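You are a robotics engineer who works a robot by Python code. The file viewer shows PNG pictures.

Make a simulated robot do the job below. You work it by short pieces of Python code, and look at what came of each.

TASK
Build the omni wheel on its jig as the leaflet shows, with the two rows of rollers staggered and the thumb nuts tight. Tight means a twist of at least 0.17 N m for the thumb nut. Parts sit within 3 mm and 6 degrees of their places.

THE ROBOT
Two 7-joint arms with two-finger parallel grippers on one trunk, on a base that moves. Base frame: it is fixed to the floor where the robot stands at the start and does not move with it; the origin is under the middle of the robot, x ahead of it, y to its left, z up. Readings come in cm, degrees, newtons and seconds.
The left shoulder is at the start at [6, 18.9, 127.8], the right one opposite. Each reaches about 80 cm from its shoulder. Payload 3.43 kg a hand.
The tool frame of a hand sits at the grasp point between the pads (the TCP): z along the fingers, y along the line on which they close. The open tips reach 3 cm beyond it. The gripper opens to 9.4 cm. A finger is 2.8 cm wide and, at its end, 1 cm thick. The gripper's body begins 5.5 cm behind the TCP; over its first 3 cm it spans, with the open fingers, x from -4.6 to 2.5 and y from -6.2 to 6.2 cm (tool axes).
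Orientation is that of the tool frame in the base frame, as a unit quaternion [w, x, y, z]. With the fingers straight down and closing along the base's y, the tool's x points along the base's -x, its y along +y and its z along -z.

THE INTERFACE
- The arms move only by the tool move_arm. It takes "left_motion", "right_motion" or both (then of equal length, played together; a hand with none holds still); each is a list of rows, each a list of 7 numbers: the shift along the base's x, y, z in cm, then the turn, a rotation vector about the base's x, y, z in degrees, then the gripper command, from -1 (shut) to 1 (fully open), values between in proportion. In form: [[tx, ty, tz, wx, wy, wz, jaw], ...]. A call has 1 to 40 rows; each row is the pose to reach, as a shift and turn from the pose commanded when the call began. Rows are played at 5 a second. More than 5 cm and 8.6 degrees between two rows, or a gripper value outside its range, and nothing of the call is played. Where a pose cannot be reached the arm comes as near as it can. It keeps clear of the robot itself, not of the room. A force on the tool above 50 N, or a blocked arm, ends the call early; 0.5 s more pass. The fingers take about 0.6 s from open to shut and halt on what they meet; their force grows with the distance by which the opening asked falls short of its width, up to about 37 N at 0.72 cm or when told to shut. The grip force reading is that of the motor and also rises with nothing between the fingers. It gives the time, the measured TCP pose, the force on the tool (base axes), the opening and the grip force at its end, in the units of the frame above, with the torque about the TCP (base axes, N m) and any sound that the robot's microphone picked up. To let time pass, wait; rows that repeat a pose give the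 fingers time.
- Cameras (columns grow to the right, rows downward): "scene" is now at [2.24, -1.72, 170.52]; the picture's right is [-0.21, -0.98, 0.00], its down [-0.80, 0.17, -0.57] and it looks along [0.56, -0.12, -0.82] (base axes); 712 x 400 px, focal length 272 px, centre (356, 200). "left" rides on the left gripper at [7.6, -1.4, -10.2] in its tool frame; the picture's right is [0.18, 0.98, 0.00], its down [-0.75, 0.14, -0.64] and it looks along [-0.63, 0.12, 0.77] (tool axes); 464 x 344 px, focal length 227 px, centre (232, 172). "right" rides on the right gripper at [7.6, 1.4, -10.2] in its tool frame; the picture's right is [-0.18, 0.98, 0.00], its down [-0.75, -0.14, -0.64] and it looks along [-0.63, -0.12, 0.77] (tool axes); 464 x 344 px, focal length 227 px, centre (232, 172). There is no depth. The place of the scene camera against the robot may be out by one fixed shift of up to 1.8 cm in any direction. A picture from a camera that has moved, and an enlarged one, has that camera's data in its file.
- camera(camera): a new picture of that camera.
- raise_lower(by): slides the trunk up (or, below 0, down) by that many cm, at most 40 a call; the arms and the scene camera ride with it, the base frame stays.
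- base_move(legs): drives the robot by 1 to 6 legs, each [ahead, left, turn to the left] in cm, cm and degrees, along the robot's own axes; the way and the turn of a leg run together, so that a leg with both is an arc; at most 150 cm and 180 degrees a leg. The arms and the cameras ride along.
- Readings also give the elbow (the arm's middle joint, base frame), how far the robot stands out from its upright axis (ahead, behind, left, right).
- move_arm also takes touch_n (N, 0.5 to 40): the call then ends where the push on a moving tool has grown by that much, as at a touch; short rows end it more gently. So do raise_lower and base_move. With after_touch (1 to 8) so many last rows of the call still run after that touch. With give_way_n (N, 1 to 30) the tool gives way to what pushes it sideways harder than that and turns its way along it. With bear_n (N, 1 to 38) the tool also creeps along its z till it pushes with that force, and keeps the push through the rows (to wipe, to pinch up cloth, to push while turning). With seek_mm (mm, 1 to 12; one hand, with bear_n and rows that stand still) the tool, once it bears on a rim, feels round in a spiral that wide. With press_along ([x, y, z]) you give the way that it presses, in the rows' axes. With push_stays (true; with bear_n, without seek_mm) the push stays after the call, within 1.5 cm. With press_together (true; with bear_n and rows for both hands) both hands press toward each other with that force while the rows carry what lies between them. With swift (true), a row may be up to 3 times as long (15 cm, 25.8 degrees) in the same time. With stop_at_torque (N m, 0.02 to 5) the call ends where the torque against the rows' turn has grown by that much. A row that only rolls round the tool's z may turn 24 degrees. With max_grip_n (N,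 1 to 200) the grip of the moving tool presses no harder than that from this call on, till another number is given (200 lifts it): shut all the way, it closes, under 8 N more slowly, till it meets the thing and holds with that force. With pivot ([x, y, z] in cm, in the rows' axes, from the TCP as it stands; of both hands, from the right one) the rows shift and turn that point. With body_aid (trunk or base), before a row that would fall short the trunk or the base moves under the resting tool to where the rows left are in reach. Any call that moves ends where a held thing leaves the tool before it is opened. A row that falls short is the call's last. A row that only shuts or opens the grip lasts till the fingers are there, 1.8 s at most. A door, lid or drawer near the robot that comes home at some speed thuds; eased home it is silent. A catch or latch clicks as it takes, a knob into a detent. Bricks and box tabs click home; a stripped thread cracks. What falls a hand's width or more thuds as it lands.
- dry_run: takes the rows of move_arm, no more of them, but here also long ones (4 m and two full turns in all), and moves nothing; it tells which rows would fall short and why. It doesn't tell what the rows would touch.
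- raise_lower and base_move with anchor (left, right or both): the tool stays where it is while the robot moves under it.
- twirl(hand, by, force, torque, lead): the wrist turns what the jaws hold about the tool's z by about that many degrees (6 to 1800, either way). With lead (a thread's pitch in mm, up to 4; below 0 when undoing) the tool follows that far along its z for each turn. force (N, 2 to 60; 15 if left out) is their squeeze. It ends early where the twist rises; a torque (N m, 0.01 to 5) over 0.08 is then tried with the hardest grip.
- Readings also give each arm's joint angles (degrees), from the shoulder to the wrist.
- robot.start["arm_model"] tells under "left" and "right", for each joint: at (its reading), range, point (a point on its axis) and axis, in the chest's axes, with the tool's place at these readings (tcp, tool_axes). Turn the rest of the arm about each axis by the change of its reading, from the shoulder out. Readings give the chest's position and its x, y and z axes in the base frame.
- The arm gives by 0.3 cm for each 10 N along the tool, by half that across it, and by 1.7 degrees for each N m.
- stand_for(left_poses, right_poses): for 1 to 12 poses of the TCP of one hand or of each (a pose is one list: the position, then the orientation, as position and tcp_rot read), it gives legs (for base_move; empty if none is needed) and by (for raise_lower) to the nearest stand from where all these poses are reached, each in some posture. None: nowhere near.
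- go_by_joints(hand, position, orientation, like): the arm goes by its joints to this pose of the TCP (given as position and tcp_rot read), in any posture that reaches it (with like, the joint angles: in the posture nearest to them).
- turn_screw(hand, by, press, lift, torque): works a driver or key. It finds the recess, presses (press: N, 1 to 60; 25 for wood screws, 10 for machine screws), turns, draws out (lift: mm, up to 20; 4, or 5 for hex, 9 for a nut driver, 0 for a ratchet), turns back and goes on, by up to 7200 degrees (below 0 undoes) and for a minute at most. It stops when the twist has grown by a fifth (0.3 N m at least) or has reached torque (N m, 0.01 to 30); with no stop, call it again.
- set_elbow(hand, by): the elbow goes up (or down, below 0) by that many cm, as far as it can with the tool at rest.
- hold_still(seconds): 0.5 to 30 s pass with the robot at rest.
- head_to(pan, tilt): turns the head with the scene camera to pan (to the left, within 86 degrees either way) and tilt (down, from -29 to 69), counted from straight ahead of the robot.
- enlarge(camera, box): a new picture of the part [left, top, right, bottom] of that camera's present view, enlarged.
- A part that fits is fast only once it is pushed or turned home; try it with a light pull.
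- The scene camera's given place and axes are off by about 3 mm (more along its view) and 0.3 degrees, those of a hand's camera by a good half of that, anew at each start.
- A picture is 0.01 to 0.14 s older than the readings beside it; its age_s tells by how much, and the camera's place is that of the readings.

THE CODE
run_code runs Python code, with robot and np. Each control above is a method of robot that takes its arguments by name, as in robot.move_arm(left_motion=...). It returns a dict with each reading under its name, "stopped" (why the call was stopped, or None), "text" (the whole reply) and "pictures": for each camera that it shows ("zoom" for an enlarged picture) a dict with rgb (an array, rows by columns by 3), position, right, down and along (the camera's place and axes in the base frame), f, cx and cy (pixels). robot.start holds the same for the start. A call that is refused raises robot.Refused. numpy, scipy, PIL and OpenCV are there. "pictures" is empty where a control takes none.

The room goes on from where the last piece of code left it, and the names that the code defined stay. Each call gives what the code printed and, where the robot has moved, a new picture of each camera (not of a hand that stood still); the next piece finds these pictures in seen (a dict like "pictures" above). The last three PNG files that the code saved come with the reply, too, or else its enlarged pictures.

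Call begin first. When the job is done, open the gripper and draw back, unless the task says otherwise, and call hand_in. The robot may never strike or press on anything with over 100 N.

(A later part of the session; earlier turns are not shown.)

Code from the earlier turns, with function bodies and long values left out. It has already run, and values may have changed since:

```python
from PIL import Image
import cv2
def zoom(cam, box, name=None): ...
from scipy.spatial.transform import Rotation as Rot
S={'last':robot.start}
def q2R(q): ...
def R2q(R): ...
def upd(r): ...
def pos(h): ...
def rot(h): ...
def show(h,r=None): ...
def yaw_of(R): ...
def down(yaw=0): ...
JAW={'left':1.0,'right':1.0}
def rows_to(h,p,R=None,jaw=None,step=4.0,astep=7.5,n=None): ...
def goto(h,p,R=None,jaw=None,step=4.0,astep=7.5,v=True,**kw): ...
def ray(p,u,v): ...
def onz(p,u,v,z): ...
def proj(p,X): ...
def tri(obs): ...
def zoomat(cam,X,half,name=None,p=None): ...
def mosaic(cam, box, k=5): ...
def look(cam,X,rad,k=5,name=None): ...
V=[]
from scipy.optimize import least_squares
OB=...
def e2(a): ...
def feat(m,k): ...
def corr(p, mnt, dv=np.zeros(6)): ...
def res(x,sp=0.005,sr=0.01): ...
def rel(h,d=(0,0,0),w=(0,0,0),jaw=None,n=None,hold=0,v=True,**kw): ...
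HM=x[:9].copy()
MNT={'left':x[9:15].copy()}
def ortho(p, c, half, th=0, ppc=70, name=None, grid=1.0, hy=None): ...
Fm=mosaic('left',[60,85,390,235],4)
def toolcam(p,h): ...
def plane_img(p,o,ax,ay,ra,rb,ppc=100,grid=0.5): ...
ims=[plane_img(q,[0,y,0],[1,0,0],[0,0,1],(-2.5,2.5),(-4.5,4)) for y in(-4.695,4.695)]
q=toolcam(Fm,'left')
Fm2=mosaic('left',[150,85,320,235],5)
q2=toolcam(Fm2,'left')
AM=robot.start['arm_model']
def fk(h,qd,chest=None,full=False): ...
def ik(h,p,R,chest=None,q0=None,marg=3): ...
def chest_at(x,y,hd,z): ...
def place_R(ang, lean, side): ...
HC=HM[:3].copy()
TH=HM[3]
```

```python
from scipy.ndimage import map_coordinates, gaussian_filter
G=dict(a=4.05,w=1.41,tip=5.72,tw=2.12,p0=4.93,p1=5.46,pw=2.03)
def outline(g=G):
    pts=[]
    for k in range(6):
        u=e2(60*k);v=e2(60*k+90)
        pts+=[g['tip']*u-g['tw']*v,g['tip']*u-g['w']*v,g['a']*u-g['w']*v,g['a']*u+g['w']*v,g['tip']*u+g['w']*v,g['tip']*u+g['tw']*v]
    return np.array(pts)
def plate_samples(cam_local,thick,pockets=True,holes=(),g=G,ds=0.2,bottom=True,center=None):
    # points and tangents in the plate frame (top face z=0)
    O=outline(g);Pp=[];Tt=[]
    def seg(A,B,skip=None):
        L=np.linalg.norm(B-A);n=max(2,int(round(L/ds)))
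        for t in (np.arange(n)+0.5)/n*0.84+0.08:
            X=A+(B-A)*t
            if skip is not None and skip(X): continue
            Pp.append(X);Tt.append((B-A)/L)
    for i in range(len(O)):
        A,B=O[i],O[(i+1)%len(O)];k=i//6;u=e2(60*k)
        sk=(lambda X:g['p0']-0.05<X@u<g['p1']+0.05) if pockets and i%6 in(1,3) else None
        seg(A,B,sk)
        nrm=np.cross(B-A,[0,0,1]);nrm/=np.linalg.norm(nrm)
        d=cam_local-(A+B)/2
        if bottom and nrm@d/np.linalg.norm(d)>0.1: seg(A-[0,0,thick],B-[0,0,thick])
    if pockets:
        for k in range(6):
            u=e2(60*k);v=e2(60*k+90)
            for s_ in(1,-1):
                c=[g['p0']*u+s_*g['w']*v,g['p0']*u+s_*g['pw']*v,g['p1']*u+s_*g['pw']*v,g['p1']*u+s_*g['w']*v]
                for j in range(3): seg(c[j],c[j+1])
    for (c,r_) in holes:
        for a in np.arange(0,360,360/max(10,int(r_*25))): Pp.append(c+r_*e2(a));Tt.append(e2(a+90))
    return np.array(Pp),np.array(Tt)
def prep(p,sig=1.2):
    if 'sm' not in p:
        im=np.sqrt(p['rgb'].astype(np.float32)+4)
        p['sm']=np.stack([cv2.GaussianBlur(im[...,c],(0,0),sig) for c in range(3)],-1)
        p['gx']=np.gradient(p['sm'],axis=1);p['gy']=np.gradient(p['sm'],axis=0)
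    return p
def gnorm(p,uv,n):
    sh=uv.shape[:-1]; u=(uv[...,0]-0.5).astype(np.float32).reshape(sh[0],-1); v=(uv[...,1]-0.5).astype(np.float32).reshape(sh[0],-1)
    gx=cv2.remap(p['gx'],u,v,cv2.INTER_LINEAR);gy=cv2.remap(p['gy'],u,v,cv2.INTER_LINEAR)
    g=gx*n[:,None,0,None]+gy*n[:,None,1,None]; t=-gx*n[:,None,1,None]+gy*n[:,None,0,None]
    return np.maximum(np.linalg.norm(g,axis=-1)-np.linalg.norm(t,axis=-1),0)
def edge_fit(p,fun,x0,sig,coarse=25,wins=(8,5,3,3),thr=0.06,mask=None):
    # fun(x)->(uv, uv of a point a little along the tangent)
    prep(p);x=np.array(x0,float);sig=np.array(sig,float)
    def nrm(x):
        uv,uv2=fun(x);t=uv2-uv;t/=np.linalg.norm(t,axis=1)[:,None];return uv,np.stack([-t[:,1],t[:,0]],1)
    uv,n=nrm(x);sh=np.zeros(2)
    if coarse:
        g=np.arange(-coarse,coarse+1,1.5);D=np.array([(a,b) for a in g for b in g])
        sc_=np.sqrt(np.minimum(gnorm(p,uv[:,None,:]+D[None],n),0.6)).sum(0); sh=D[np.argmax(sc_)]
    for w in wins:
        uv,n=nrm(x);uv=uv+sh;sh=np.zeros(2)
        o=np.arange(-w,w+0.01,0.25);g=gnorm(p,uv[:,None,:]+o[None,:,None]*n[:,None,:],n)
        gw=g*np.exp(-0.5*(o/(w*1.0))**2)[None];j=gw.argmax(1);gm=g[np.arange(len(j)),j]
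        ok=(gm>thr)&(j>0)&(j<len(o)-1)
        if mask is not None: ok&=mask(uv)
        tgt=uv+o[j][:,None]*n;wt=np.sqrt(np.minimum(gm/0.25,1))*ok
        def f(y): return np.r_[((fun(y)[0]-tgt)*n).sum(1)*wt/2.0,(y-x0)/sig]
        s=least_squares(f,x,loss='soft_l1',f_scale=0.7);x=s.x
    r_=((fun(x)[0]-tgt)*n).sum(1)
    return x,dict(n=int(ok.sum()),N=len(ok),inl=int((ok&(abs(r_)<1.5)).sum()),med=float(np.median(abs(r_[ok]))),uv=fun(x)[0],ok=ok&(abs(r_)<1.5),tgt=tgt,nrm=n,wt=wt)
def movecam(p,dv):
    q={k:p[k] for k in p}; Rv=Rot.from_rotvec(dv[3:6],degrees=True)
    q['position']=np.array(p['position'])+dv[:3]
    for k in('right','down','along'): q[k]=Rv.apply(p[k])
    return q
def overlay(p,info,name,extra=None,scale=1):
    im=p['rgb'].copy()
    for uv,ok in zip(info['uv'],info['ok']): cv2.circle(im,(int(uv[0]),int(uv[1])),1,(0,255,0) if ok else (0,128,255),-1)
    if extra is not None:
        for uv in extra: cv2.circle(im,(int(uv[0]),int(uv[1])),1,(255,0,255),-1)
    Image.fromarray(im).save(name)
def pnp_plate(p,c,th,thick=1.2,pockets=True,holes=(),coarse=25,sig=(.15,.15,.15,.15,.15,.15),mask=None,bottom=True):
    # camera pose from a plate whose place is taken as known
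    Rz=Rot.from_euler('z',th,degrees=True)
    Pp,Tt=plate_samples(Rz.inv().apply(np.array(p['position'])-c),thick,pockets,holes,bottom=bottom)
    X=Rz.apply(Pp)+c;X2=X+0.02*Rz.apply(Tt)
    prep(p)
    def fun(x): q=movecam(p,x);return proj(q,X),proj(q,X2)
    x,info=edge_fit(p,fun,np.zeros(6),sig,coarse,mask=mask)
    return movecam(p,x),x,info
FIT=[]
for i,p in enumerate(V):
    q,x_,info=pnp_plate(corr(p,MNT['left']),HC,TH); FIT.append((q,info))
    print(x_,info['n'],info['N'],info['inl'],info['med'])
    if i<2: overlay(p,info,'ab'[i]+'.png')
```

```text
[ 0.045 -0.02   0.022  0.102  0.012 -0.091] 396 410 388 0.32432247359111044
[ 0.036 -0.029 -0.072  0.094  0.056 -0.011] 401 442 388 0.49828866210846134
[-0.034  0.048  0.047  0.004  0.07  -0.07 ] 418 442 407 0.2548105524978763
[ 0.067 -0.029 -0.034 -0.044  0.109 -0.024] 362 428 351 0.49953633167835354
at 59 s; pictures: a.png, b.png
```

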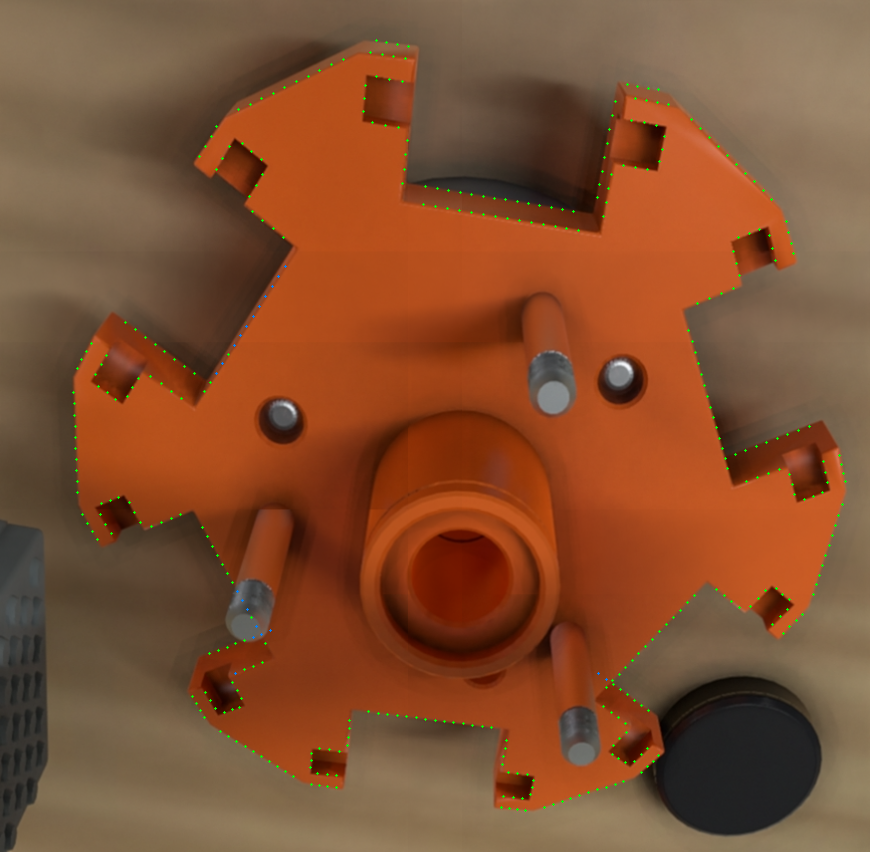

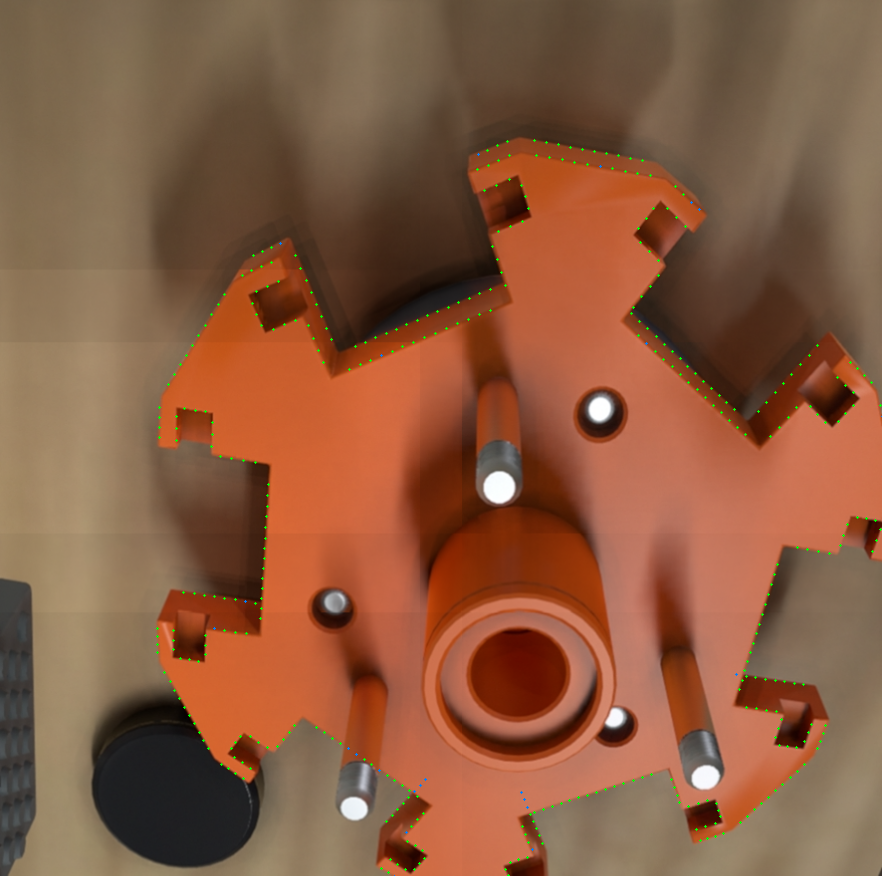

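```python
def circ_fit(cams,c0,r0,wins=(8,4,3),fixz=False,arc=None,n=48):
    x=np.r_[c0,r0].astype(float)
    A=np.linspace(0,360,n,endpoint=False) if arc is None else np.linspace(arc[0],arc[1],n)
    U=np.array([e2(a) for a in A]);T=np.array([e2(a+90) for a in A])
    for w in wins:
        data=[]
        for p in cams:
            prep(p);X=x[:3]+x[3]*U;uv=proj(p,X);t=proj(p,X+0.01*T)-uv;t/=np.linalg.norm(t,axis=1)[:,None];nn=np.stack([-t[:,1],t[:,0]],1)
            o=np.arange(-w,w+.01,.25);g=gnorm(p,uv[:,None]+o[None,:,None]*nn[:,None],nn);j=(g*np.exp(-.5*(o/w)**2)).argmax(1);gm=g[np.arange(len(j)),j]
            data.append((p,uv+o[j][:,None]*nn,nn,np.sqrt(np.minimum(gm/.25,1))*(gm>0.05)*(j>0)*(j<len(o)-1)))
        f=lambda y:np.concatenate([((proj(p,y[:3]+y[3]*U)-tg)*nn).sum(1)*wt for p,tg,nn,wt in data]+[[(y[2]-c0[2])*(1e4 if fixz else 0.1)]])
        s=least_squares(f,x,loss='soft_l1',f_scale=1.0);x=s.x
    return x,float(np.median(abs(s.fun)))
cams=[f[0] for f in FIT]
print('boss top centre',tri([(cams[0],459,578),(cams[1],520,678),(cams[2],381,648),(cams[3],430,726)]))
print('recess floor',tri([(cams[0],460,577),(cams[1],519,674),(cams[2],382,639),(cams[3],430,718)]))
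for k in 'ABC': print(k,tri([(c,*ob[k]) for c,ob in zip(cams,OB) if k in ob])[0]-HC)
for z,r_ in[(3.15,1.13),(3.15,1.35),(2.8,0.7)]: 
    x_,m=circ_fit(cams,HC+[0,0,z],r_);print(x_[:3]-HC,x_[3],m)
rel('left',jaw=-1,hold=3,v=False)
goto('left',[HC[0],HC[1],93.5],down(0))
r=rel('left',[0,0,-3.5],n=24,touch_n=2.5);print(r['text'])
print(fk('left',r['left_joint angles'])[0])
```

```text
boss top centre (array([ 62.951, -22.489,  88.17 ]), [array([0. , 1.9]), array([0.4, 0.1]), array([-1.4, -2. ]), array([ 2. , -0.1])])
recess floor (array([ 62.974, -22.463,  87.996]), [array([ 0.6, -0.6]), array([-0.7, -0.1]), array([0. , 0.1]), array([0.7, 0.4])])
A [-2.918  0.679  3.665]
B [ 0.875 -2.861  3.664]
C [2.042 2.198 3.668]
[ 0.003 -0.003  3.211] 1.146946679840876 0.4932972651298579
[-0.005  0.031  3.231] 1.3612468029684583 0.4689132512303785
[-0.001 -0.     2.872] 0.6985976149369808 0.25068035151409523
left t 60.9 pos [63.1, -22.53, 93.49] yaw -0.2 z [-0.002 -0.006 -1.   ] F [0.6, 0.7, 0.0] M [-0.05, -0.02, 0.03] gap 0.0 gf 27.9 stop None
left t 64.7 pos [63.16, -22.51, 91.29] yaw -0.1 z [-0.002 -0.004 -1.   ] F [-0.7, -0.7, 0.3] M [0.01, 0.03, 0.02] gap 0.0 gf 28.3 stop stopped in row 17 (left hand): the force on the tool changed by as much as was asked; the commanded pose now lies on the row's line, as far along as the tool got
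time: 64.7
left_position: [63.16, -22.51, 91.29]
left_tcp_rot: [-0.001, 0.001, 1.0, -0.002]
left_contact_force: [-0.7, -0.7, 0.3]
left_moment: [0.01, 0.03, 0.02]
left_finger_gap: 0.0
left_grasp_force: 28.3
left_joint angles: [-29.4, 35.8, 26.7, 93.9, 0.6, 23.5, 28.9]
left_elbow: [50.85, -15.43, 135.36]
right_position: [28.76, -77.07, 104.72]
right_tcp_rot: [-0.001, 0.709, 0.705, 0.0]
right_contact_force: [0.0, -0.7, -0.5]
right_moment: [-0.02, -0.04, -0.01]
right_finger_gap: 9.4
right_grasp_force: 0.0
right_joint angles: [90.0, 13.8, 23.6, 103.1, -0.1, 39.5, 0.0]
right_elbow: [28.97, -57.02, 144.09]
left joints allow a turn about the tool's z of: [200.0, -140.0]
trunk travel left (down, up): [-75.4, 23.6]
robot x, y, heading: [22.77, -21.95, -0.3]
stands out: [45.4, 25.2, 27.6, 59.7]
chest position: [23.15, -22.16, 118.13]
chest axes: [[1.0, -0.0048, -0.0008], [0.0048, 1.0, 0.0016], [0.0008, -0.0016, 1.0]]
head pan, tilt: [0.0, 45.0]
stopped in row 17 (left hand): the force on the tool changed by as much as was asked; the commanded pose now lies on the row's line, as far along as the tool got
[ 62.968 -22.646  91.417]
at 65 s; pictures: scene, left
```

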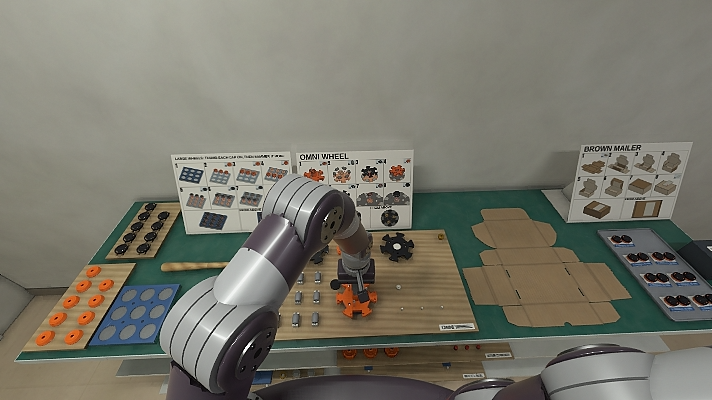

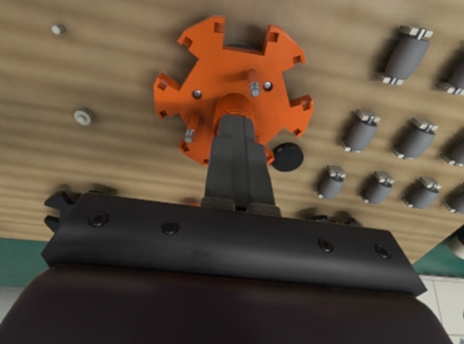

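```python
CAMT={}
def cam_nominal(h):
    q=toolcam({},h); return q['position'],np.stack([q['right'],q['down'],q['along']],1)
# mean of the given camera axes in the tool frame
ax=np.mean([np.stack([p['R'].inv().apply(p[k]) for k in('right','down','along')],1) for p in V+[Fm,Fm2]],0)
u_,_,v_=np.linalg.svd(ax);ax=u_@v_
CAMT['left']=(np.array([7.6,-1.42,-10.2])+MNT['left'][:3],Rot.from_rotvec(MNT['left'][3:],degrees=True).as_matrix()@ax)
print(CAMT)
def tool_from_cam(q,h):
    Rc=np.stack([q['right'],q['down'],q['along']],1);o,A=CAMT[h]
    Rt=Rc@A.T;return np.array(q['position'])-Rt@o,Rot.from_matrix(Rt)
def in_tool(p,h):
    o,A=CAMT[h];q=dict(p);q.update(position=o,right=A[:,0],down=A[:,1],along=A[:,2]);return q
for i in range(3):
    p=look('left',HC,6.6,4)
    q,x_,info=pnp_plate(corr(p,MNT['left']),HC,TH)
    t,R=tool_from_cam(q,'left');r=upd(robot.hold_still(seconds=1))
    print('vis',t,R.apply([0,0,1]),'read',pos('left'),'fk',fk('left',r['left_joint angles'])[0],r['left_contact_force'],info['inl'])
    if i<2: rel('left',[0,0,-0.08],hold=2,v=False)
overlay(p,info,'a.png')
rel('left',[0,0,4]);
```

```text
{'left': (array([  7.588,  -1.511, -10.2  ]), array([[ 0.183, -0.754, -0.631],
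       [ 0.983,  0.142,  0.115],
       [ 0.003, -0.641,  0.767]]))}
vis [ 63.167 -22.425  91.336] [-0.001 -0.004 -1.   ] read [ 63.15 -22.52  91.32] fk [ 62.994 -22.67   91.493] [-0.1, 0.2, 0.2] 329
vis [ 63.126 -22.424  91.332] [ 0.001 -0.004 -1.   ] read [ 63.11 -22.51  91.28] fk [ 62.972 -22.64   91.442] [-0.6, 0.2, 1.0] 329
vis [ 63.118 -22.43   91.332] [ 0.002 -0.003 -1.   ] read [ 63.06 -22.51  91.28] fk [ 62.933 -22.65   91.406] [1.6, 2.3, 5.2] 330
left t 69.8 pos [62.95, -22.67, 95.29] yaw -0.2 z [-0.    -0.002 -1.   ] F [0.2, 0.0, -0.6] M [0.0, 0.04, 0.0] gap 0.0 gf 28.0 stop None
at 70 s; pictures: scene, left, a.png
```

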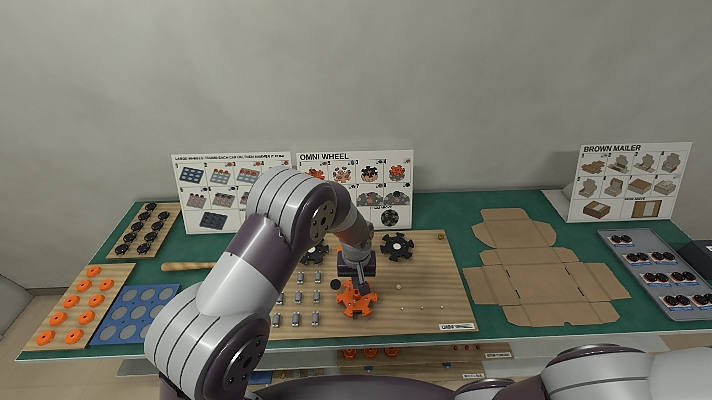

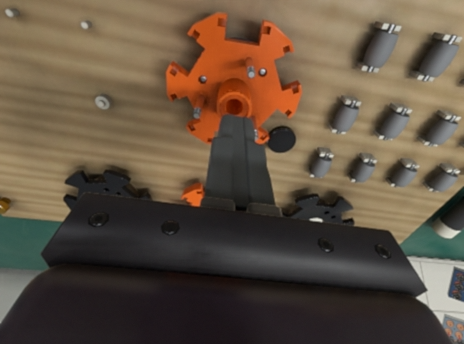

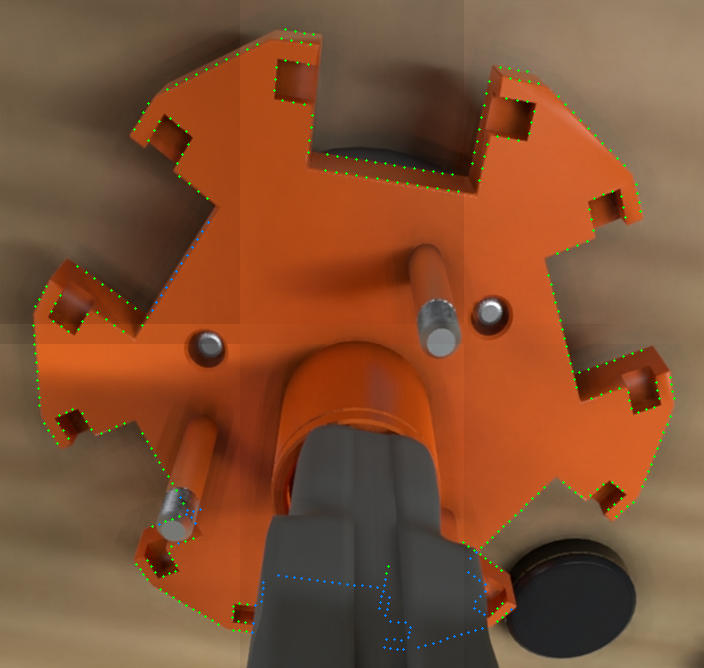

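```python
goto('left',[60,-13,92],down(0),jaw=1.0);upd(robot.hold_still(seconds=0.5))
def snap(h,X,rad,k=5,name=None): return corr(look(h,X,rad,k,name),MNT[h])
def snap_box(h,box,k=4,name=None):
    m=mosaic(h,box,k)
    if name: Image.fromarray(m['rgb']).save(name)
    return corr(m,MNT[h])
R1=snap_box('left',[20,0,440,200],3,'a.png')
R1c,x_,info=pnp_plate(R1,HC,TH);print(x_,info['inl'],info['N'])
R1z=movecam(snap('left',[58,-10.5,82.5],2.6,6,'b.png'),x_)
goto('left',[59,-11,92],down(-90),astep=8);upd(robot.hold_still(seconds=0.5))
R2=snap_box('left',[20,0,440,200],3)
R2c,x_,info=pnp_plate(R2,HC,TH);print(x_,info['inl'],info['N'])
R2z=movecam(snap('left',[58,-10.5,82.5],2.6,6,'c.png'),x_)
```

```text
left t 70.8 pos [60.01, -12.91, 92.1] yaw 0.1 z [ 0.    -0.006 -1.   ] F [1.0, -0.2, 0.3] M [0.03, 0.03, -0.01] gap 9.37 gf 0.1 stop None
[ 0.012  0.08   0.028 -0.055  0.011 -0.045] 360 460
left t 74.0 pos [59.15, -10.99, 91.89] yaw -90.2 z [-0.003 -0.003 -1.   ] F [0.3, -0.3, 0.6] M [-0.02, -0.02, 0.0] gap 9.37 gf 0.0 stop None
[ 0.087  0.124  0.032 -0.035 -0.042  0.009] 215 460
at 75 s; pictures: scene, left, a.png, b.png, c.png
```

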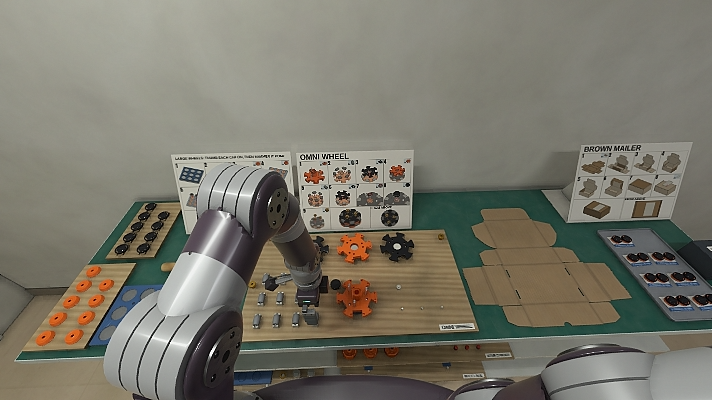

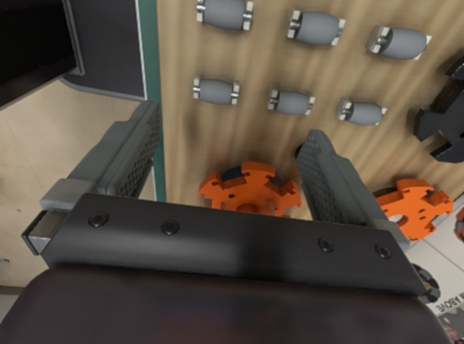

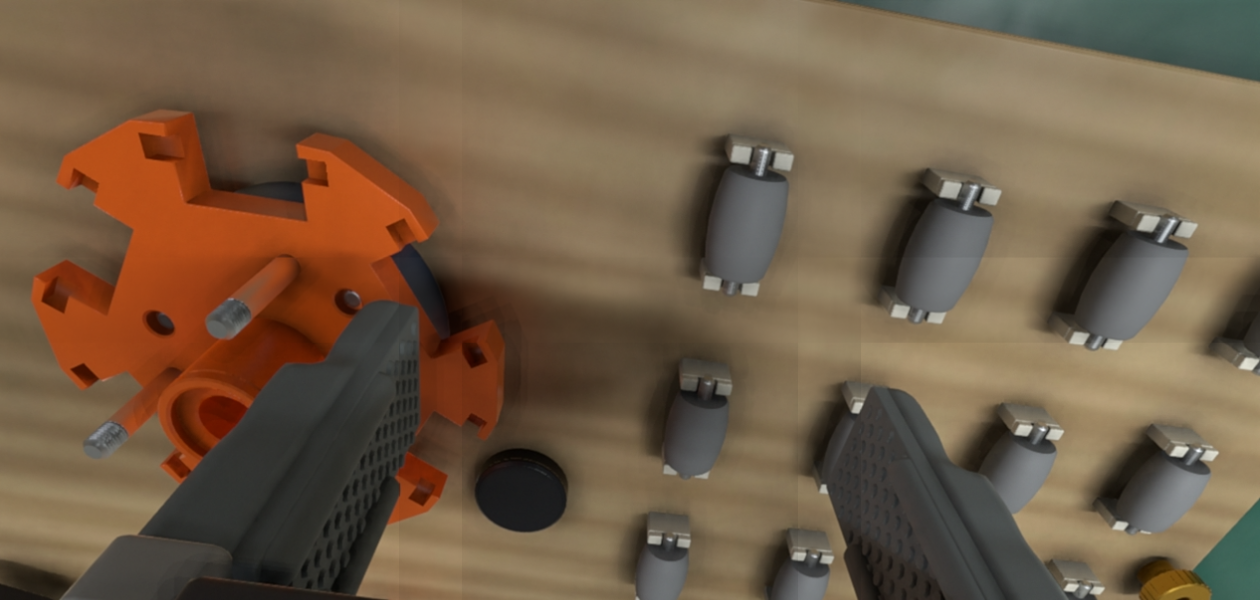

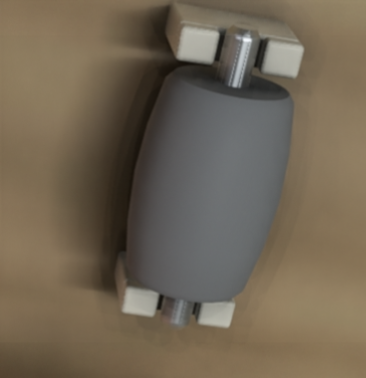

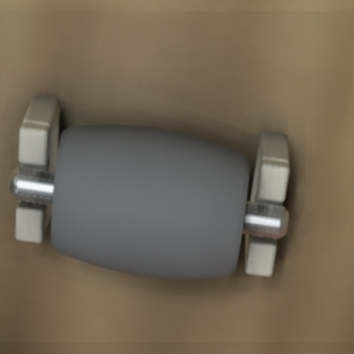

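```python
RG=dict(R0=0.9,Re=0.72,L=1.25,rp=0.2,Lp=1.85)
def roller_pts(C,c,ax,g=RG,vis=None,pins=True,ns=13):
    # C: camera place; returns edge points and points a little along
    ax=ax/np.linalg.norm(ax);d=C-c;da=d@ax;dr=d-da*ax;D=np.linalg.norm(dr);e1=dr/D;e2_=np.cross(ax,e1)
    def sil(s,R,Rp,sg):
        cph=np.clip((R+Rp*(da-s))/D,-1,1)
        return c+s[:,None]*ax+R[:,None]*(cph[:,None]*e1+sg*np.sqrt(1-cph**2)[:,None]*e2_)
    k=(g['R0']-g['Re'])/g['L']**2;A=[];B=[]
    s=np.linspace(-.92,.92,ns)*g['L']
    for sg in(1,-1):
        A.append(sil(s,g['R0']-k*s**2,-2*k*s,sg));s2=s+.02;B.append(sil(s2,g['R0']-k*s2**2,-2*k*s2,sg))
        if pins:
            for e in(1,-1):
                sp=e*np.linspace(g['L']+.15,g['Lp']-.15,3)
                A.append(sil(sp,np.full(3,g['rp']),np.zeros(3),sg));B.append(sil(sp+.02,np.full(3,g['rp']),np.zeros(3),sg))
    for e in(1,-1):
        ph=np.radians(np.linspace(-65,65,11))
        cir=lambda ph:c+e*g['L']*ax+g['Re']*(np.cos(ph)[:,None]*e1+np.sin(ph)[:,None]*e2_)
        A.append(cir(ph));B.append(cir(ph+.02))
    return np.vstack(A),np.vstack(B)
c0,err=tri([(R1z,207,180),(R2z,150,200)]);print(c0,err)
print(tri([(R1z,243,33),(R2z,10,183)]),tri([(R1z,175,322),(R2z,290,223)]))
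def multi_fit(cams,fun,x0,sig,wins=(10,6,3,3)):
    x=np.array(x0,float)
    for w in wins:
        data=[]
        for p in cams:
            prep(p);uv,uv2=fun(p,x);t=uv2-uv;t/=np.linalg.norm(t,axis=1)[:,None];nn=np.stack([-t[:,1],t[:,0]],1)
            o=np.arange(-w,w+.01,.25);g=gnorm(p,uv[:,None]+o[None,:,None]*nn[:,None],nn);j=(g*np.exp(-.5*(o/w)**2)).argmax(1);gm=g[np.arange(len(j)),j]
            data.append((p,uv+o[j][:,None]*nn,nn,np.sqrt(np.minimum(gm/.25,1))*(gm>0.05)*(j>0)*(j<len(o)-1)))
        f=lambda y:np.concatenate([((fun(p,y)[0]-tg)*nn).sum(1)*wt/2 for p,tg,nn,wt in data]+[(y-x0)/sig])
        s=least_squares(f,x,loss='soft_l1',f_scale=0.7);x=s.x
    return x,[dict(uv=fun(p,x)[0],ok=(abs(((fun(p,x)[0]-tg)*nn).sum(1))<1.5)&(wt>0)) for p,tg,nn,wt in data]
def fr(p,x):
    g=dict(R0=x[4],Re=x[5],L=x[6],rp=x[7],Lp=1.85)
    A,B=roller_pts(np.array(p['position']),x[:3],e2(x[3]),g);return proj(p,A),proj(p,B)
xr,inf=multi_fit([R1z,R2z],fr,np.r_[c0,2,.9,.72,1.25,.2],np.array([1,1,1,5,1,1,1,1.]));print(xr)
overlay(R1z,inf[0],'a.png');overlay(R2z,inf[1],'b.png')
for n in 'ab': im=Image.open(n+'.png');im.resize((im.width*2,im.height*2),Image.LANCZOS).save(n+'.png')
```

```text
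[ 57.527 -10.416  82.925] [array([-0.8,  1.1]), array([-1.1, -0.9])]
(array([ 55.632, -10.494,  83.122]), [array([ 2. , -2.8]), array([2.3, 1.6])]) (array([ 59.511, -10.332,  82.994]), [array([-1.8,  2.4]), array([-2.4, -2. ])])
[ 57.55  -10.421  83.039   2.276   0.995   0.802   1.302   0.262]
at 75 s; pictures: a.png, b.png
```

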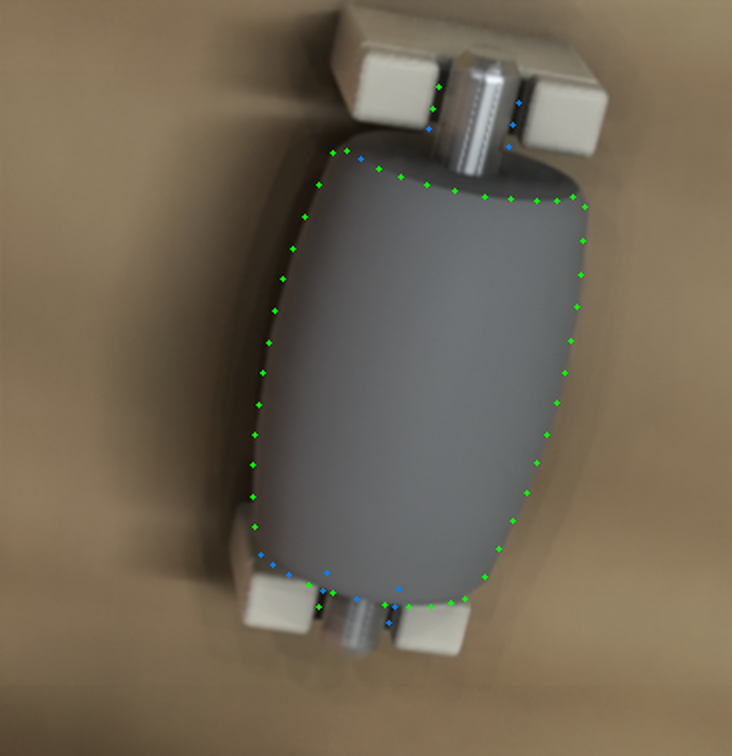

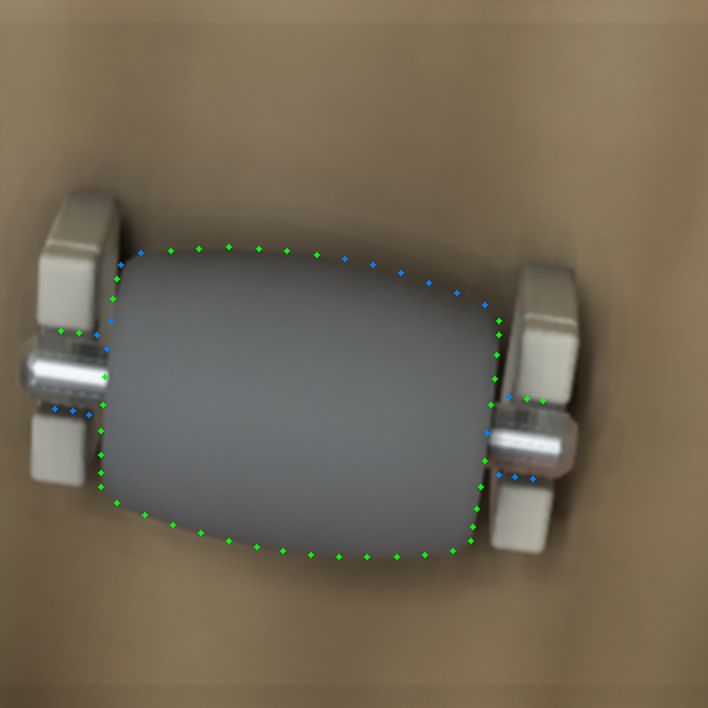

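```python
RG.update(R0=1.0,Re=0.8,L=1.3,rp=0.24,Lp=1.9)
ZR=83.04
def fit_roller_world(p,c,yaw,coarse=20,sz=0.08,pins=False):
    def fun(x):
        A,B=roller_pts(np.array(p['position']),x[:3],e2(x[3]),RG,pins=pins);return proj(p,A),proj(p,B)
    return edge_fit(p,fun,np.r_[c,yaw],[1,1,sz,3],coarse,thr=0.04)
for uv in [(747,225),(945,258),(1130,287),(696,432),(1018,470),(1160,492),(662,570)]:
    c=onz(R1c,*uv,ZR);x_,info=fit_roller_world(R1c,c,2,12,0.01);print(x_,info['inl'],info['N'])
def jawv(gap): return float(np.clip(gap/4.7-1,-1,1))
def path(h,wps,step=3.5,astep=7.5,jaw=None,hold=0,dry=False,v=True,**kw):
    # wps: list of (position, rotation); straight between them
    p0,R0=pos(h),rot(h);rows=[];p,R=p0,R0
    if jaw is not None and not dry: JAW[h]=jaw
    for (p1,R1_) in wps:
        p1=np.array(p1,float);R1_=R if R1_ is None else R1_
        w=(R1_*R.inv()).as_rotvec(degrees=True);n=int(max(1,np.ceil(np.linalg.norm(p1-p)/step),np.ceil(np.linalg.norm(w)/astep)))
        for k in range(1,n+1):
            Rk=Rot.from_rotvec(w*k/n,degrees=True)*R
            rows.append([*map(float,p+(p1-p)*k/n-p0),*map(float,(Rk*R0.inv()).as_rotvec(degrees=True)),float(JAW[h])])
        p,R=p1,R1_
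    rows+=[rows[-1]]*hold
    d=robot.dry_run(**{h+'_motion':rows})['text']
    if dry: return d
    if 'every row is in reach' not in d: raise RuntimeError(d)
    r=upd(robot.move_arm(**{h+'_motion':rows},**kw))
    if v: show(h)
    if r['stopped'] and 'touch_n' not in kw: raise RuntimeError(r['stopped'])
    return r
TG=0.3
def hover_roller(h,c,yaw=2.2,name='a.png'):
    c=np.array([c[0],c[1],ZR])
    path(h,[(c+[0,0,9.5],down(yaw)),(c+[0,0,5.2],None)],jaw=jawv(3.4),hold=3,v=False)
    p=snap(h,c,2.6,6)
    x_,info=fit_roller_world(p,c,yaw,45,0.15)
    t,R=tool_from_cam(p,h)
    if name: overlay(p,info,name)
    d=x_[:3]+[0,0,3-TG]-t
    print('roller',x_,'inl',info['inl'],info['N'],'move',d,'dyaw %.2f'%((x_[3]-yaw_of(R.as_matrix())+90)%180-90))
    return d,x_,info
d,x_,info=hover_roller('left',[57.55,-10.42])
```

```text
[ 57.539 -10.411  83.04    2.345] 43 48
[57.33  -4.806 83.04   2.204] 44 48
[57.133  0.813 83.04   2.081] 44 48
[ 64.133 -10.167  83.04    1.839] 44 48
[63.732  1.074 83.04   1.867] 31 48
[63.542  6.701 83.04   1.609] 38 48
[70.742 -9.907 83.04   2.041] 35 48
roller [ 57.46  -10.488  83.064   2.003] inl 39 48 move [ 0.037 -0.267 -2.436] dyaw -0.23
at 78 s; pictures: scene, left, a.png
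```

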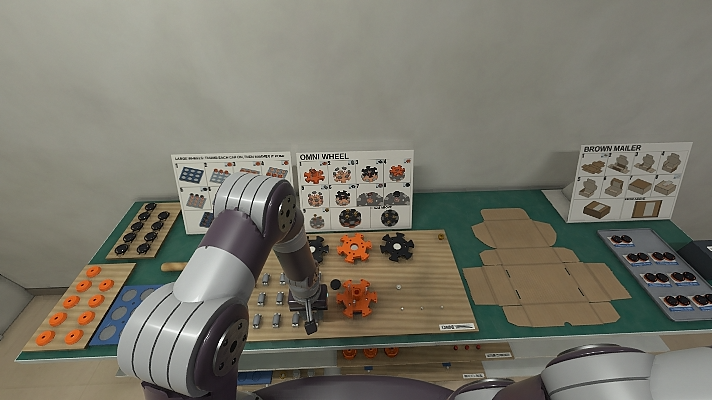

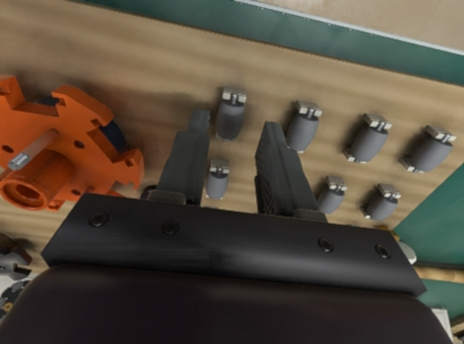

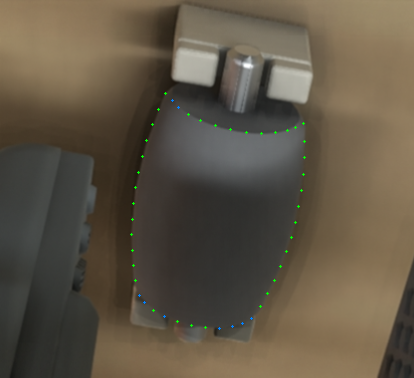

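```python
def RP(i,j): return np.array([57.545,-10.415,ZR])+6.6*i*e2(2.1)+5.62*j*e2(92.1)
def roller_in_hand(h,name=None,x0=(0,0,3-TG,0,0)):
    p=look(h,pos(h)+rot(h).apply([0,0,2.7]),2.8,6)
    q=in_tool(p,h)
    def fun(x):
        ax=np.array([1,np.radians(x[3]),np.radians(x[4])])
        A,B=roller_pts(np.array(q['position']),x[:3],ax,RG,pins=True)
        ax=ax/np.linalg.norm(ax)
        # near pin end, and the foot of the near pin
        ph=np.radians(np.linspace(-60,60,7));u=np.cross(ax,[0,1,0]);u*=-np.sign(u[2]);v=np.cross(ax,u)
        cir=lambda s,r,ph:x[:3]+s*ax+r*(np.cos(ph)[:,None]*u+np.sin(ph)[:,None]*v)
        A=np.vstack([A,cir(RG['L'],RG['Re'],ph+np.pi)]);B=np.vstack([B,cir(RG['L'],RG['Re'],ph+np.pi+.02)])
        return proj(q,A),proj(q,B)
    x_,info=edge_fit(q,fun,np.array(x0,float),[.4,.1,.15,2,2],18,thr=0.03)
    if name:
        overlay(q,info,name);im=Image.open(name);im.resize((im.width*2,im.height*2),Image.LANCZOS).save(name)
    print('in hand',x_,'inl',info['inl'],info['N'])
    return x_
rel('left',d,n=3,hold=2)
p=snap('left',RP(0,0),2.6,6);x_,info=fit_roller_world(p,RP(0,0),2.2,30,0.15);t,R=tool_from_cam(p,'left');print('roller in tool',R.inv().apply(x_[:3]-t),info['inl']);overlay(p,info,'a.png')
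rel('left',jaw=-1,hold=4,max_grip_n=12)
rel('left',[0,0,1],n=2,hold=0);rel('left',[0,0,7],hold=2)
xh=roller_in_hand('left','b.png')
```

```text
left t 79.5 pos [57.65, -10.56, 85.73] yaw 2.3 z [-0.002  0.004 -1.   ] F [-0.5, 0.5, 0.2] M [-0.01, 0.02, 0.0] gap 3.35 gf 0.0 stop None
roller in tool [0.11  0.005 2.688] 40
left t 81.7 pos [57.65, -10.56, 85.73] yaw 2.4 z [ 0.006  0.002 -1.   ] F [0.6, -0.7, 1.5] M [-0.02, -0.02, 0.0] gap 1.84 gf 10.6 stop None
left t 82.5 pos [57.7, -10.7, 86.73] yaw 2.4 z [ 0.006  0.004 -1.   ] F [1.1, 0.2, -0.5] M [-0.05, 0.01, -0.01] gap 1.87 gf 10.6 stop None
left t 83.5 pos [57.69, -10.77, 93.73] yaw 2.4 z [ 0.006  0.004 -1.   ] F [0.5, 0.6, -1.6] M [0.02, 0.01, 0.01] gap 1.87 gf 10.8 stop None
in hand [-0.042  0.008  2.95   0.227  1.426] inl 45 67
at 84 s; pictures: scene, left, a.png, b.png
```

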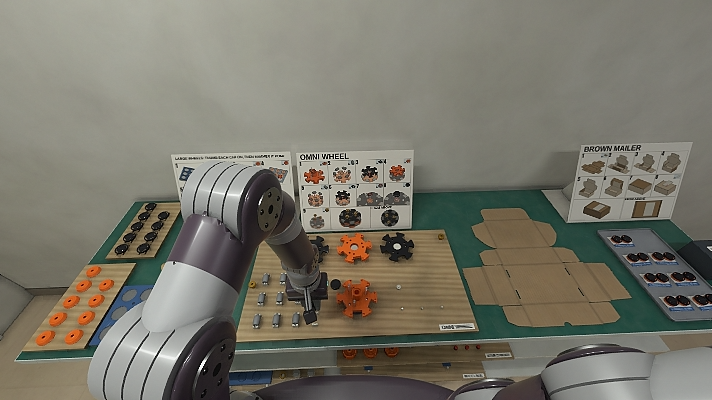

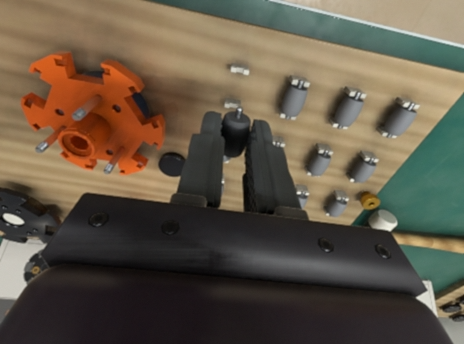

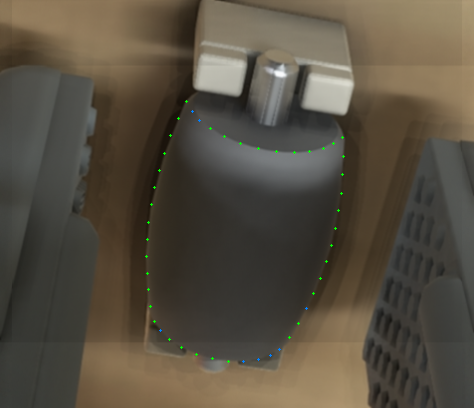

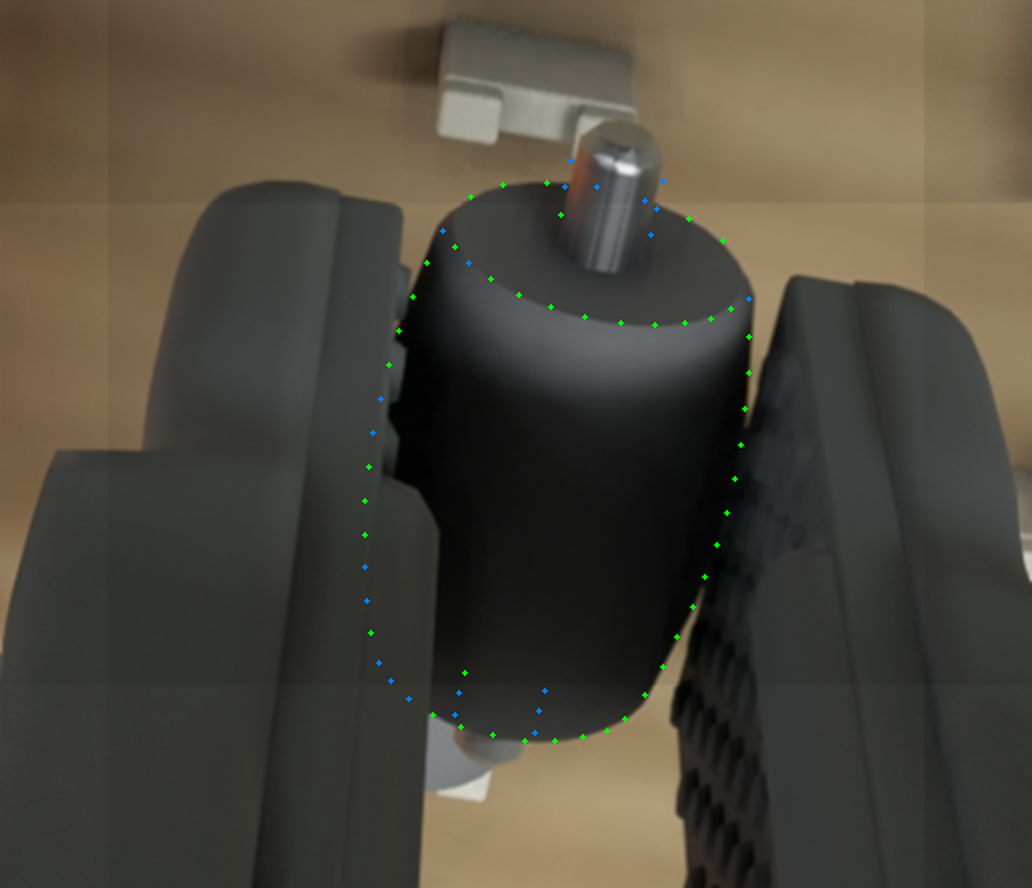

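```python
pre=p
ph_=look('left',pos('left')+rot('left').apply([0,0,2.7]),2.8,6)
def crop(p,box,s=2):
    # box in base-picture pixels
    k=p['f']/226.9;l,t,r,b=box
    M=np.array([[s*6/k,0,0],[0,s*6/k,0]]);M[0,2]=(232-l)*6*s-p['cx']*s*6/k;M[1,2]=(172-t)*6*s-p['cy']*s*6/k
    return cv2.warpAffine(p['rgb'],M,(int((r-l)*6*s),int((b-t)*6*s)),flags=cv2.INTER_CUBIC)
a=crop(pre,[212,100,262,165]);b=crop(ph_,[212,100,262,165])
im=np.hstack([a,b]).astype(np.float32);im=(255*(im/255)**0.7).astype(np.uint8).copy()
for y in range(0,im.shape[0],40): im[y,::6]=(0,255,0)
Image.fromarray(im).save('a.png')
```

```text
at 84 s; pictures: a.png
```

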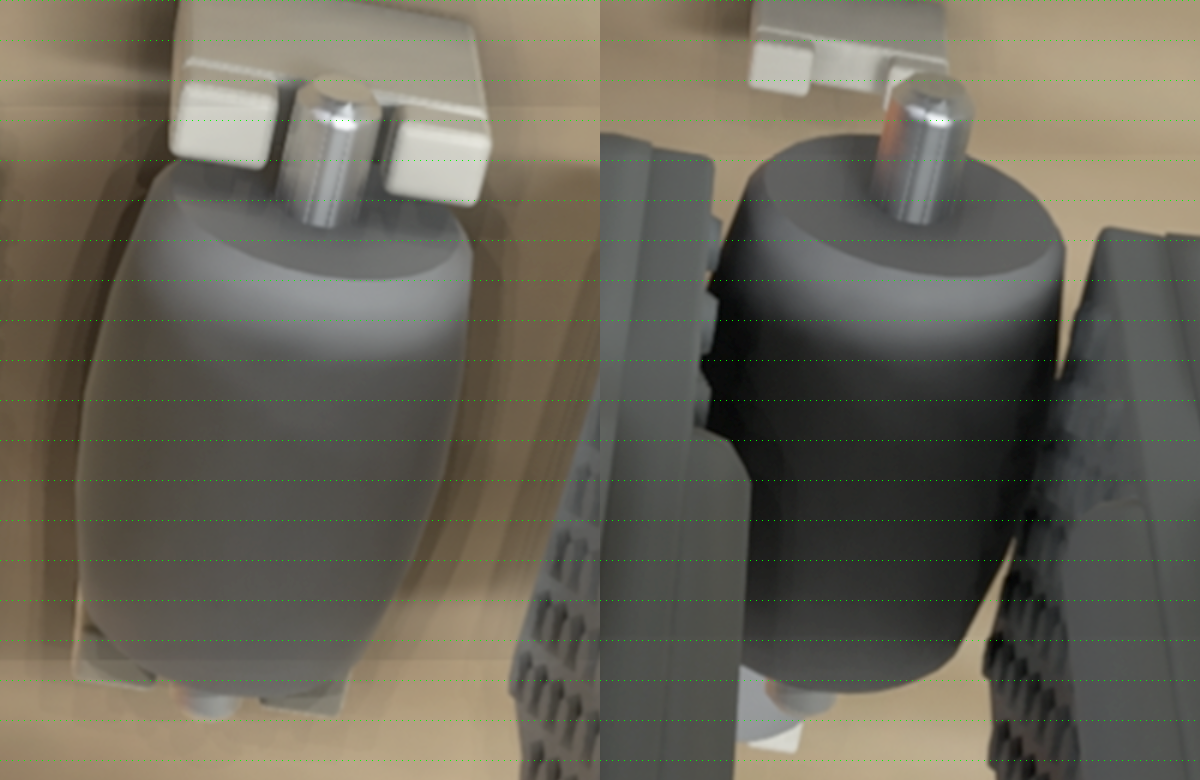

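```python
def roller_in_hand(h,z,name=None):
    p=look(h,pos(h)+rot(h).apply([0,0,2.7]),2.5,6)
    q=in_tool(p,h);sg=-1 if h=='left' else 1
    def fun(x):
        ax=np.array([1,np.radians(x[3]),np.radians(x[4])])
        A,B=roller_pts(np.array(q['position']),x[:3],ax,RG,pins=False)
        ax=ax/np.linalg.norm(ax)
        ph=np.radians(np.linspace(-60,60,9));u=np.cross(ax,[0,1,0]);u*=-np.sign(u[2]);v=np.cross(ax,u)
        cir=lambda s,r,ph:x[:3]+s*ax+r*(np.cos(ph)[:,None]*u+np.sin(ph)[:,None]*v)
        A=np.vstack([A,cir(RG['L'],RG['Re'],ph+np.pi)]);B=np.vstack([B,cir(RG['L'],RG['Re'],ph+np.pi+.02)])
        return A,B
    x0=np.array([0,0,z,0,0.]);A,_=fun(x0);keep=~((sg*A[:,1]>0.45)&(A[:,0]<0.7))
    def f2(x): A,B=fun(x);return proj(q,A[keep]),proj(q,B[keep])
    x_,info=edge_fit(q,f2,x0,[.4,.1,.01,1.5,.7],18,thr=0.03)
    if name: overlay(q,info,name)
    print('in hand',x_,'inl',info['inl'],info['N'])
    return x_
xh=roller_in_hand('left',2.69,'b.png')
LAY=dict(c=HC.copy(),th=TH,holes=())
def seat(ang): return LAY['c']+5.2*e2(LAY['th']+ang)+[0,0,-0.3]
def place_Rs(ang,lean,side):
    a=LAY['th']+ang
    return Rot.from_rotvec(e2(a+90)*lean,degrees=True)*down(a-90*side)
def to_hover(h,ang,lean,side,xh,up=1.0):
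    R=place_Rs(ang,lean,side);o=xh[:3];a=LAY['th']+ang;s_=seat(ang)
    cur=pos(h)+rot(h).apply(o);y0=yaw_of(rot(h).as_matrix());y1=(a-90*side+180)%360-180
    top=s_+3*e2(a);top[2]=91.5
    wps=[]
    n=max(3,int(np.ceil(max(abs(y1-y0)/20,np.linalg.norm(top-cur)/7))))
    for k in range(1,n+1):
        f=k/n;Rk=Rot.from_rotvec(e2(a+90)*lean*f,degrees=True)*down(y0+(y1-y0)*f)
        c=cur+(top-cur)*f;wps.append((c-Rk.apply(o),Rk))
    wps.append((s_+2*e2(a)+[0,0,up+2]-R.apply(o),R))
    path(h,wps,v=False)
    path(h,[(s_+0.35*e2(a)+[0,0,up]-R.apply(o),R)],step=0.9,hold=2)
def measure(h,ang,xh,name='a.png',k=4):
    p=snap(h,LAY['c']+1.5*e2(LAY['th']+ang),6.3,k)
    q,x_,info=pnp_plate(p,LAY['c'],LAY['th'],thick=LAY.get('thick',1.2),holes=LAY['holes'],coarse=18)
    t,R=tool_from_cam(q,h);c=t+R.apply(xh[:3]);ax=R.apply([1,np.radians(xh[3]),np.radians(xh[4])])
    a=LAY['th']+ang;e=c-seat(ang);tg=e2(a+90);ax*=np.sign(ax@tg)
    w=np.degrees(np.cross(ax/np.linalg.norm(ax),tg))
    print('radial %.3f tang %.3f up %.3f | turn'%(e@e2(a),e@tg,e[2]),w,'inl',info['inl'],info['N'],'cam corr',x_)
    if name:
        A,_=roller_pts(np.array(q['position']),c,ax,RG);overlay(p,info,name,proj(q,A))
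    return e,w,R.apply(xh[:3])
to_hover('left',120,30,1,xh)
e,w,pv=measure('left',120,xh)
```

```text
in hand [ 0.117 -0.043  2.693  0.541  0.177] inl 28 44
left t 86.9 pos [59.52, -16.64, 88.27] yaw 32.2 z [ 0.27  -0.426 -0.863] F [-1.0, 0.7, 1.1] M [0.01, 0.02, 0.02] gap 1.87 gf 11.0 stop None
radial 0.334 tang -0.184 up 1.064 | turn [-0.242  0.387  0.193] inl 251 450 cam corr [ 0.094  0.068 -0.046 -0.103 -0.051  0.015]
at 87 s; pictures: scene, left, b.png, a.png
```

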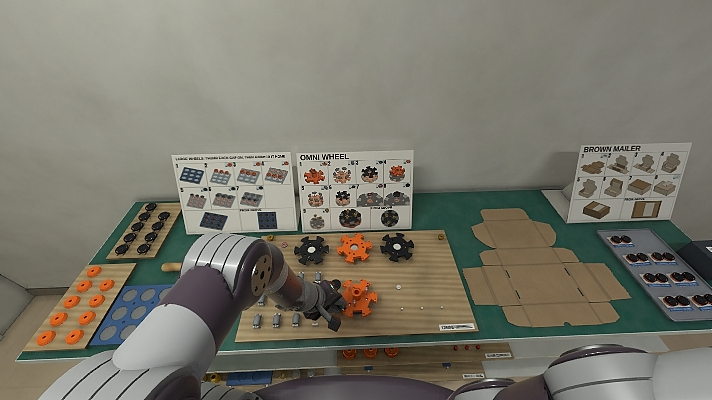

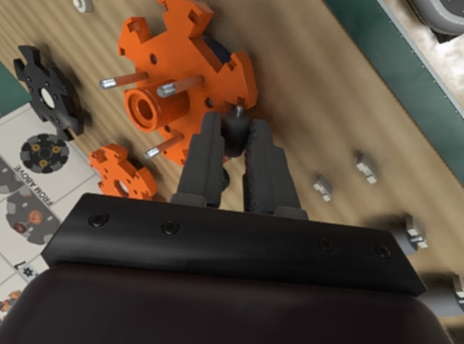

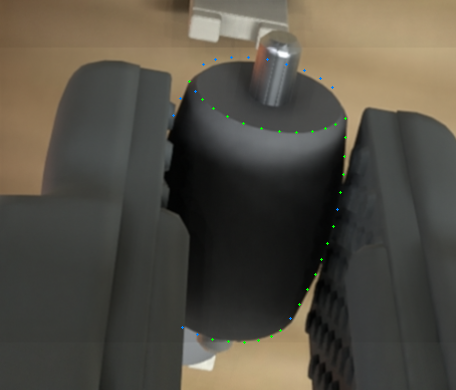

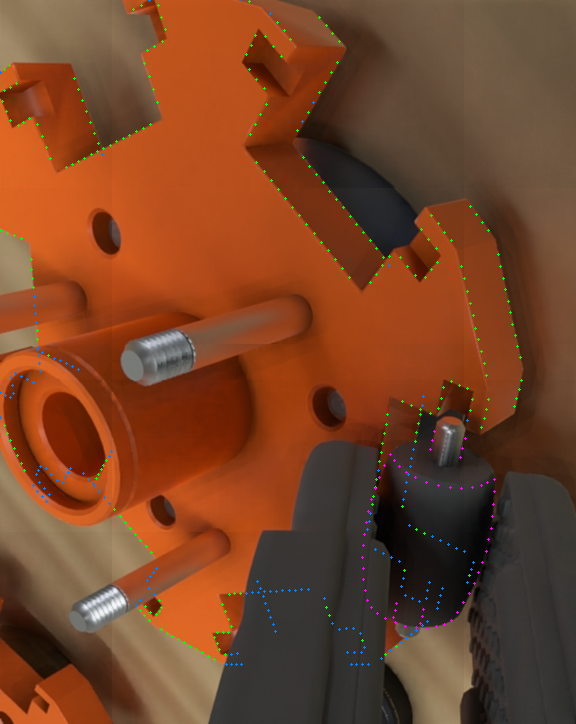

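```python
def fix(h,e,w,pv,up,**kw):
    return rel(h,np.array([0,0,up])-e,w,n=kw.pop('n',2),hold=kw.pop('hold',2),pivot=[float(v) for v in pv],**kw)
fix('left',e,w,pv,0.7)
e,w,pv=measure('left',120,xh)
fix('left',e,w*0,pv,0.65)
e,w,pv=measure('left',120,xh,'b.png')
```

```text
left t 87.8 pos [59.55, -16.78, 87.93] yaw 32.3 z [ 0.268 -0.427 -0.864] F [0.7, -0.6, 0.2] M [-0.02, -0.02, -0.02] gap 1.87 gf 11.0 stop None
radial 0.041 tang -0.011 up 0.701 | turn [-0.158  0.253 -0.181] inl 242 450 cam corr [ 0.018  0.012  0.072 -0.193  0.01   0.344]
left t 88.7 pos [59.55, -17.09, 87.83] yaw 32.2 z [ 0.27  -0.426 -0.863] F [-0.2, 0.4, 0.9] M [-0.01, 0.04, 0.02] gap 1.87 gf 10.2 stop None
radial -0.055 tang 0.005 up 0.707 | turn [-0.199  0.318  0.233] inl 243 450 cam corr [ 0.008  0.094  0.091 -0.136 -0.008 -0.094]
at 89 s; pictures: scene, left, a.png, b.png
```

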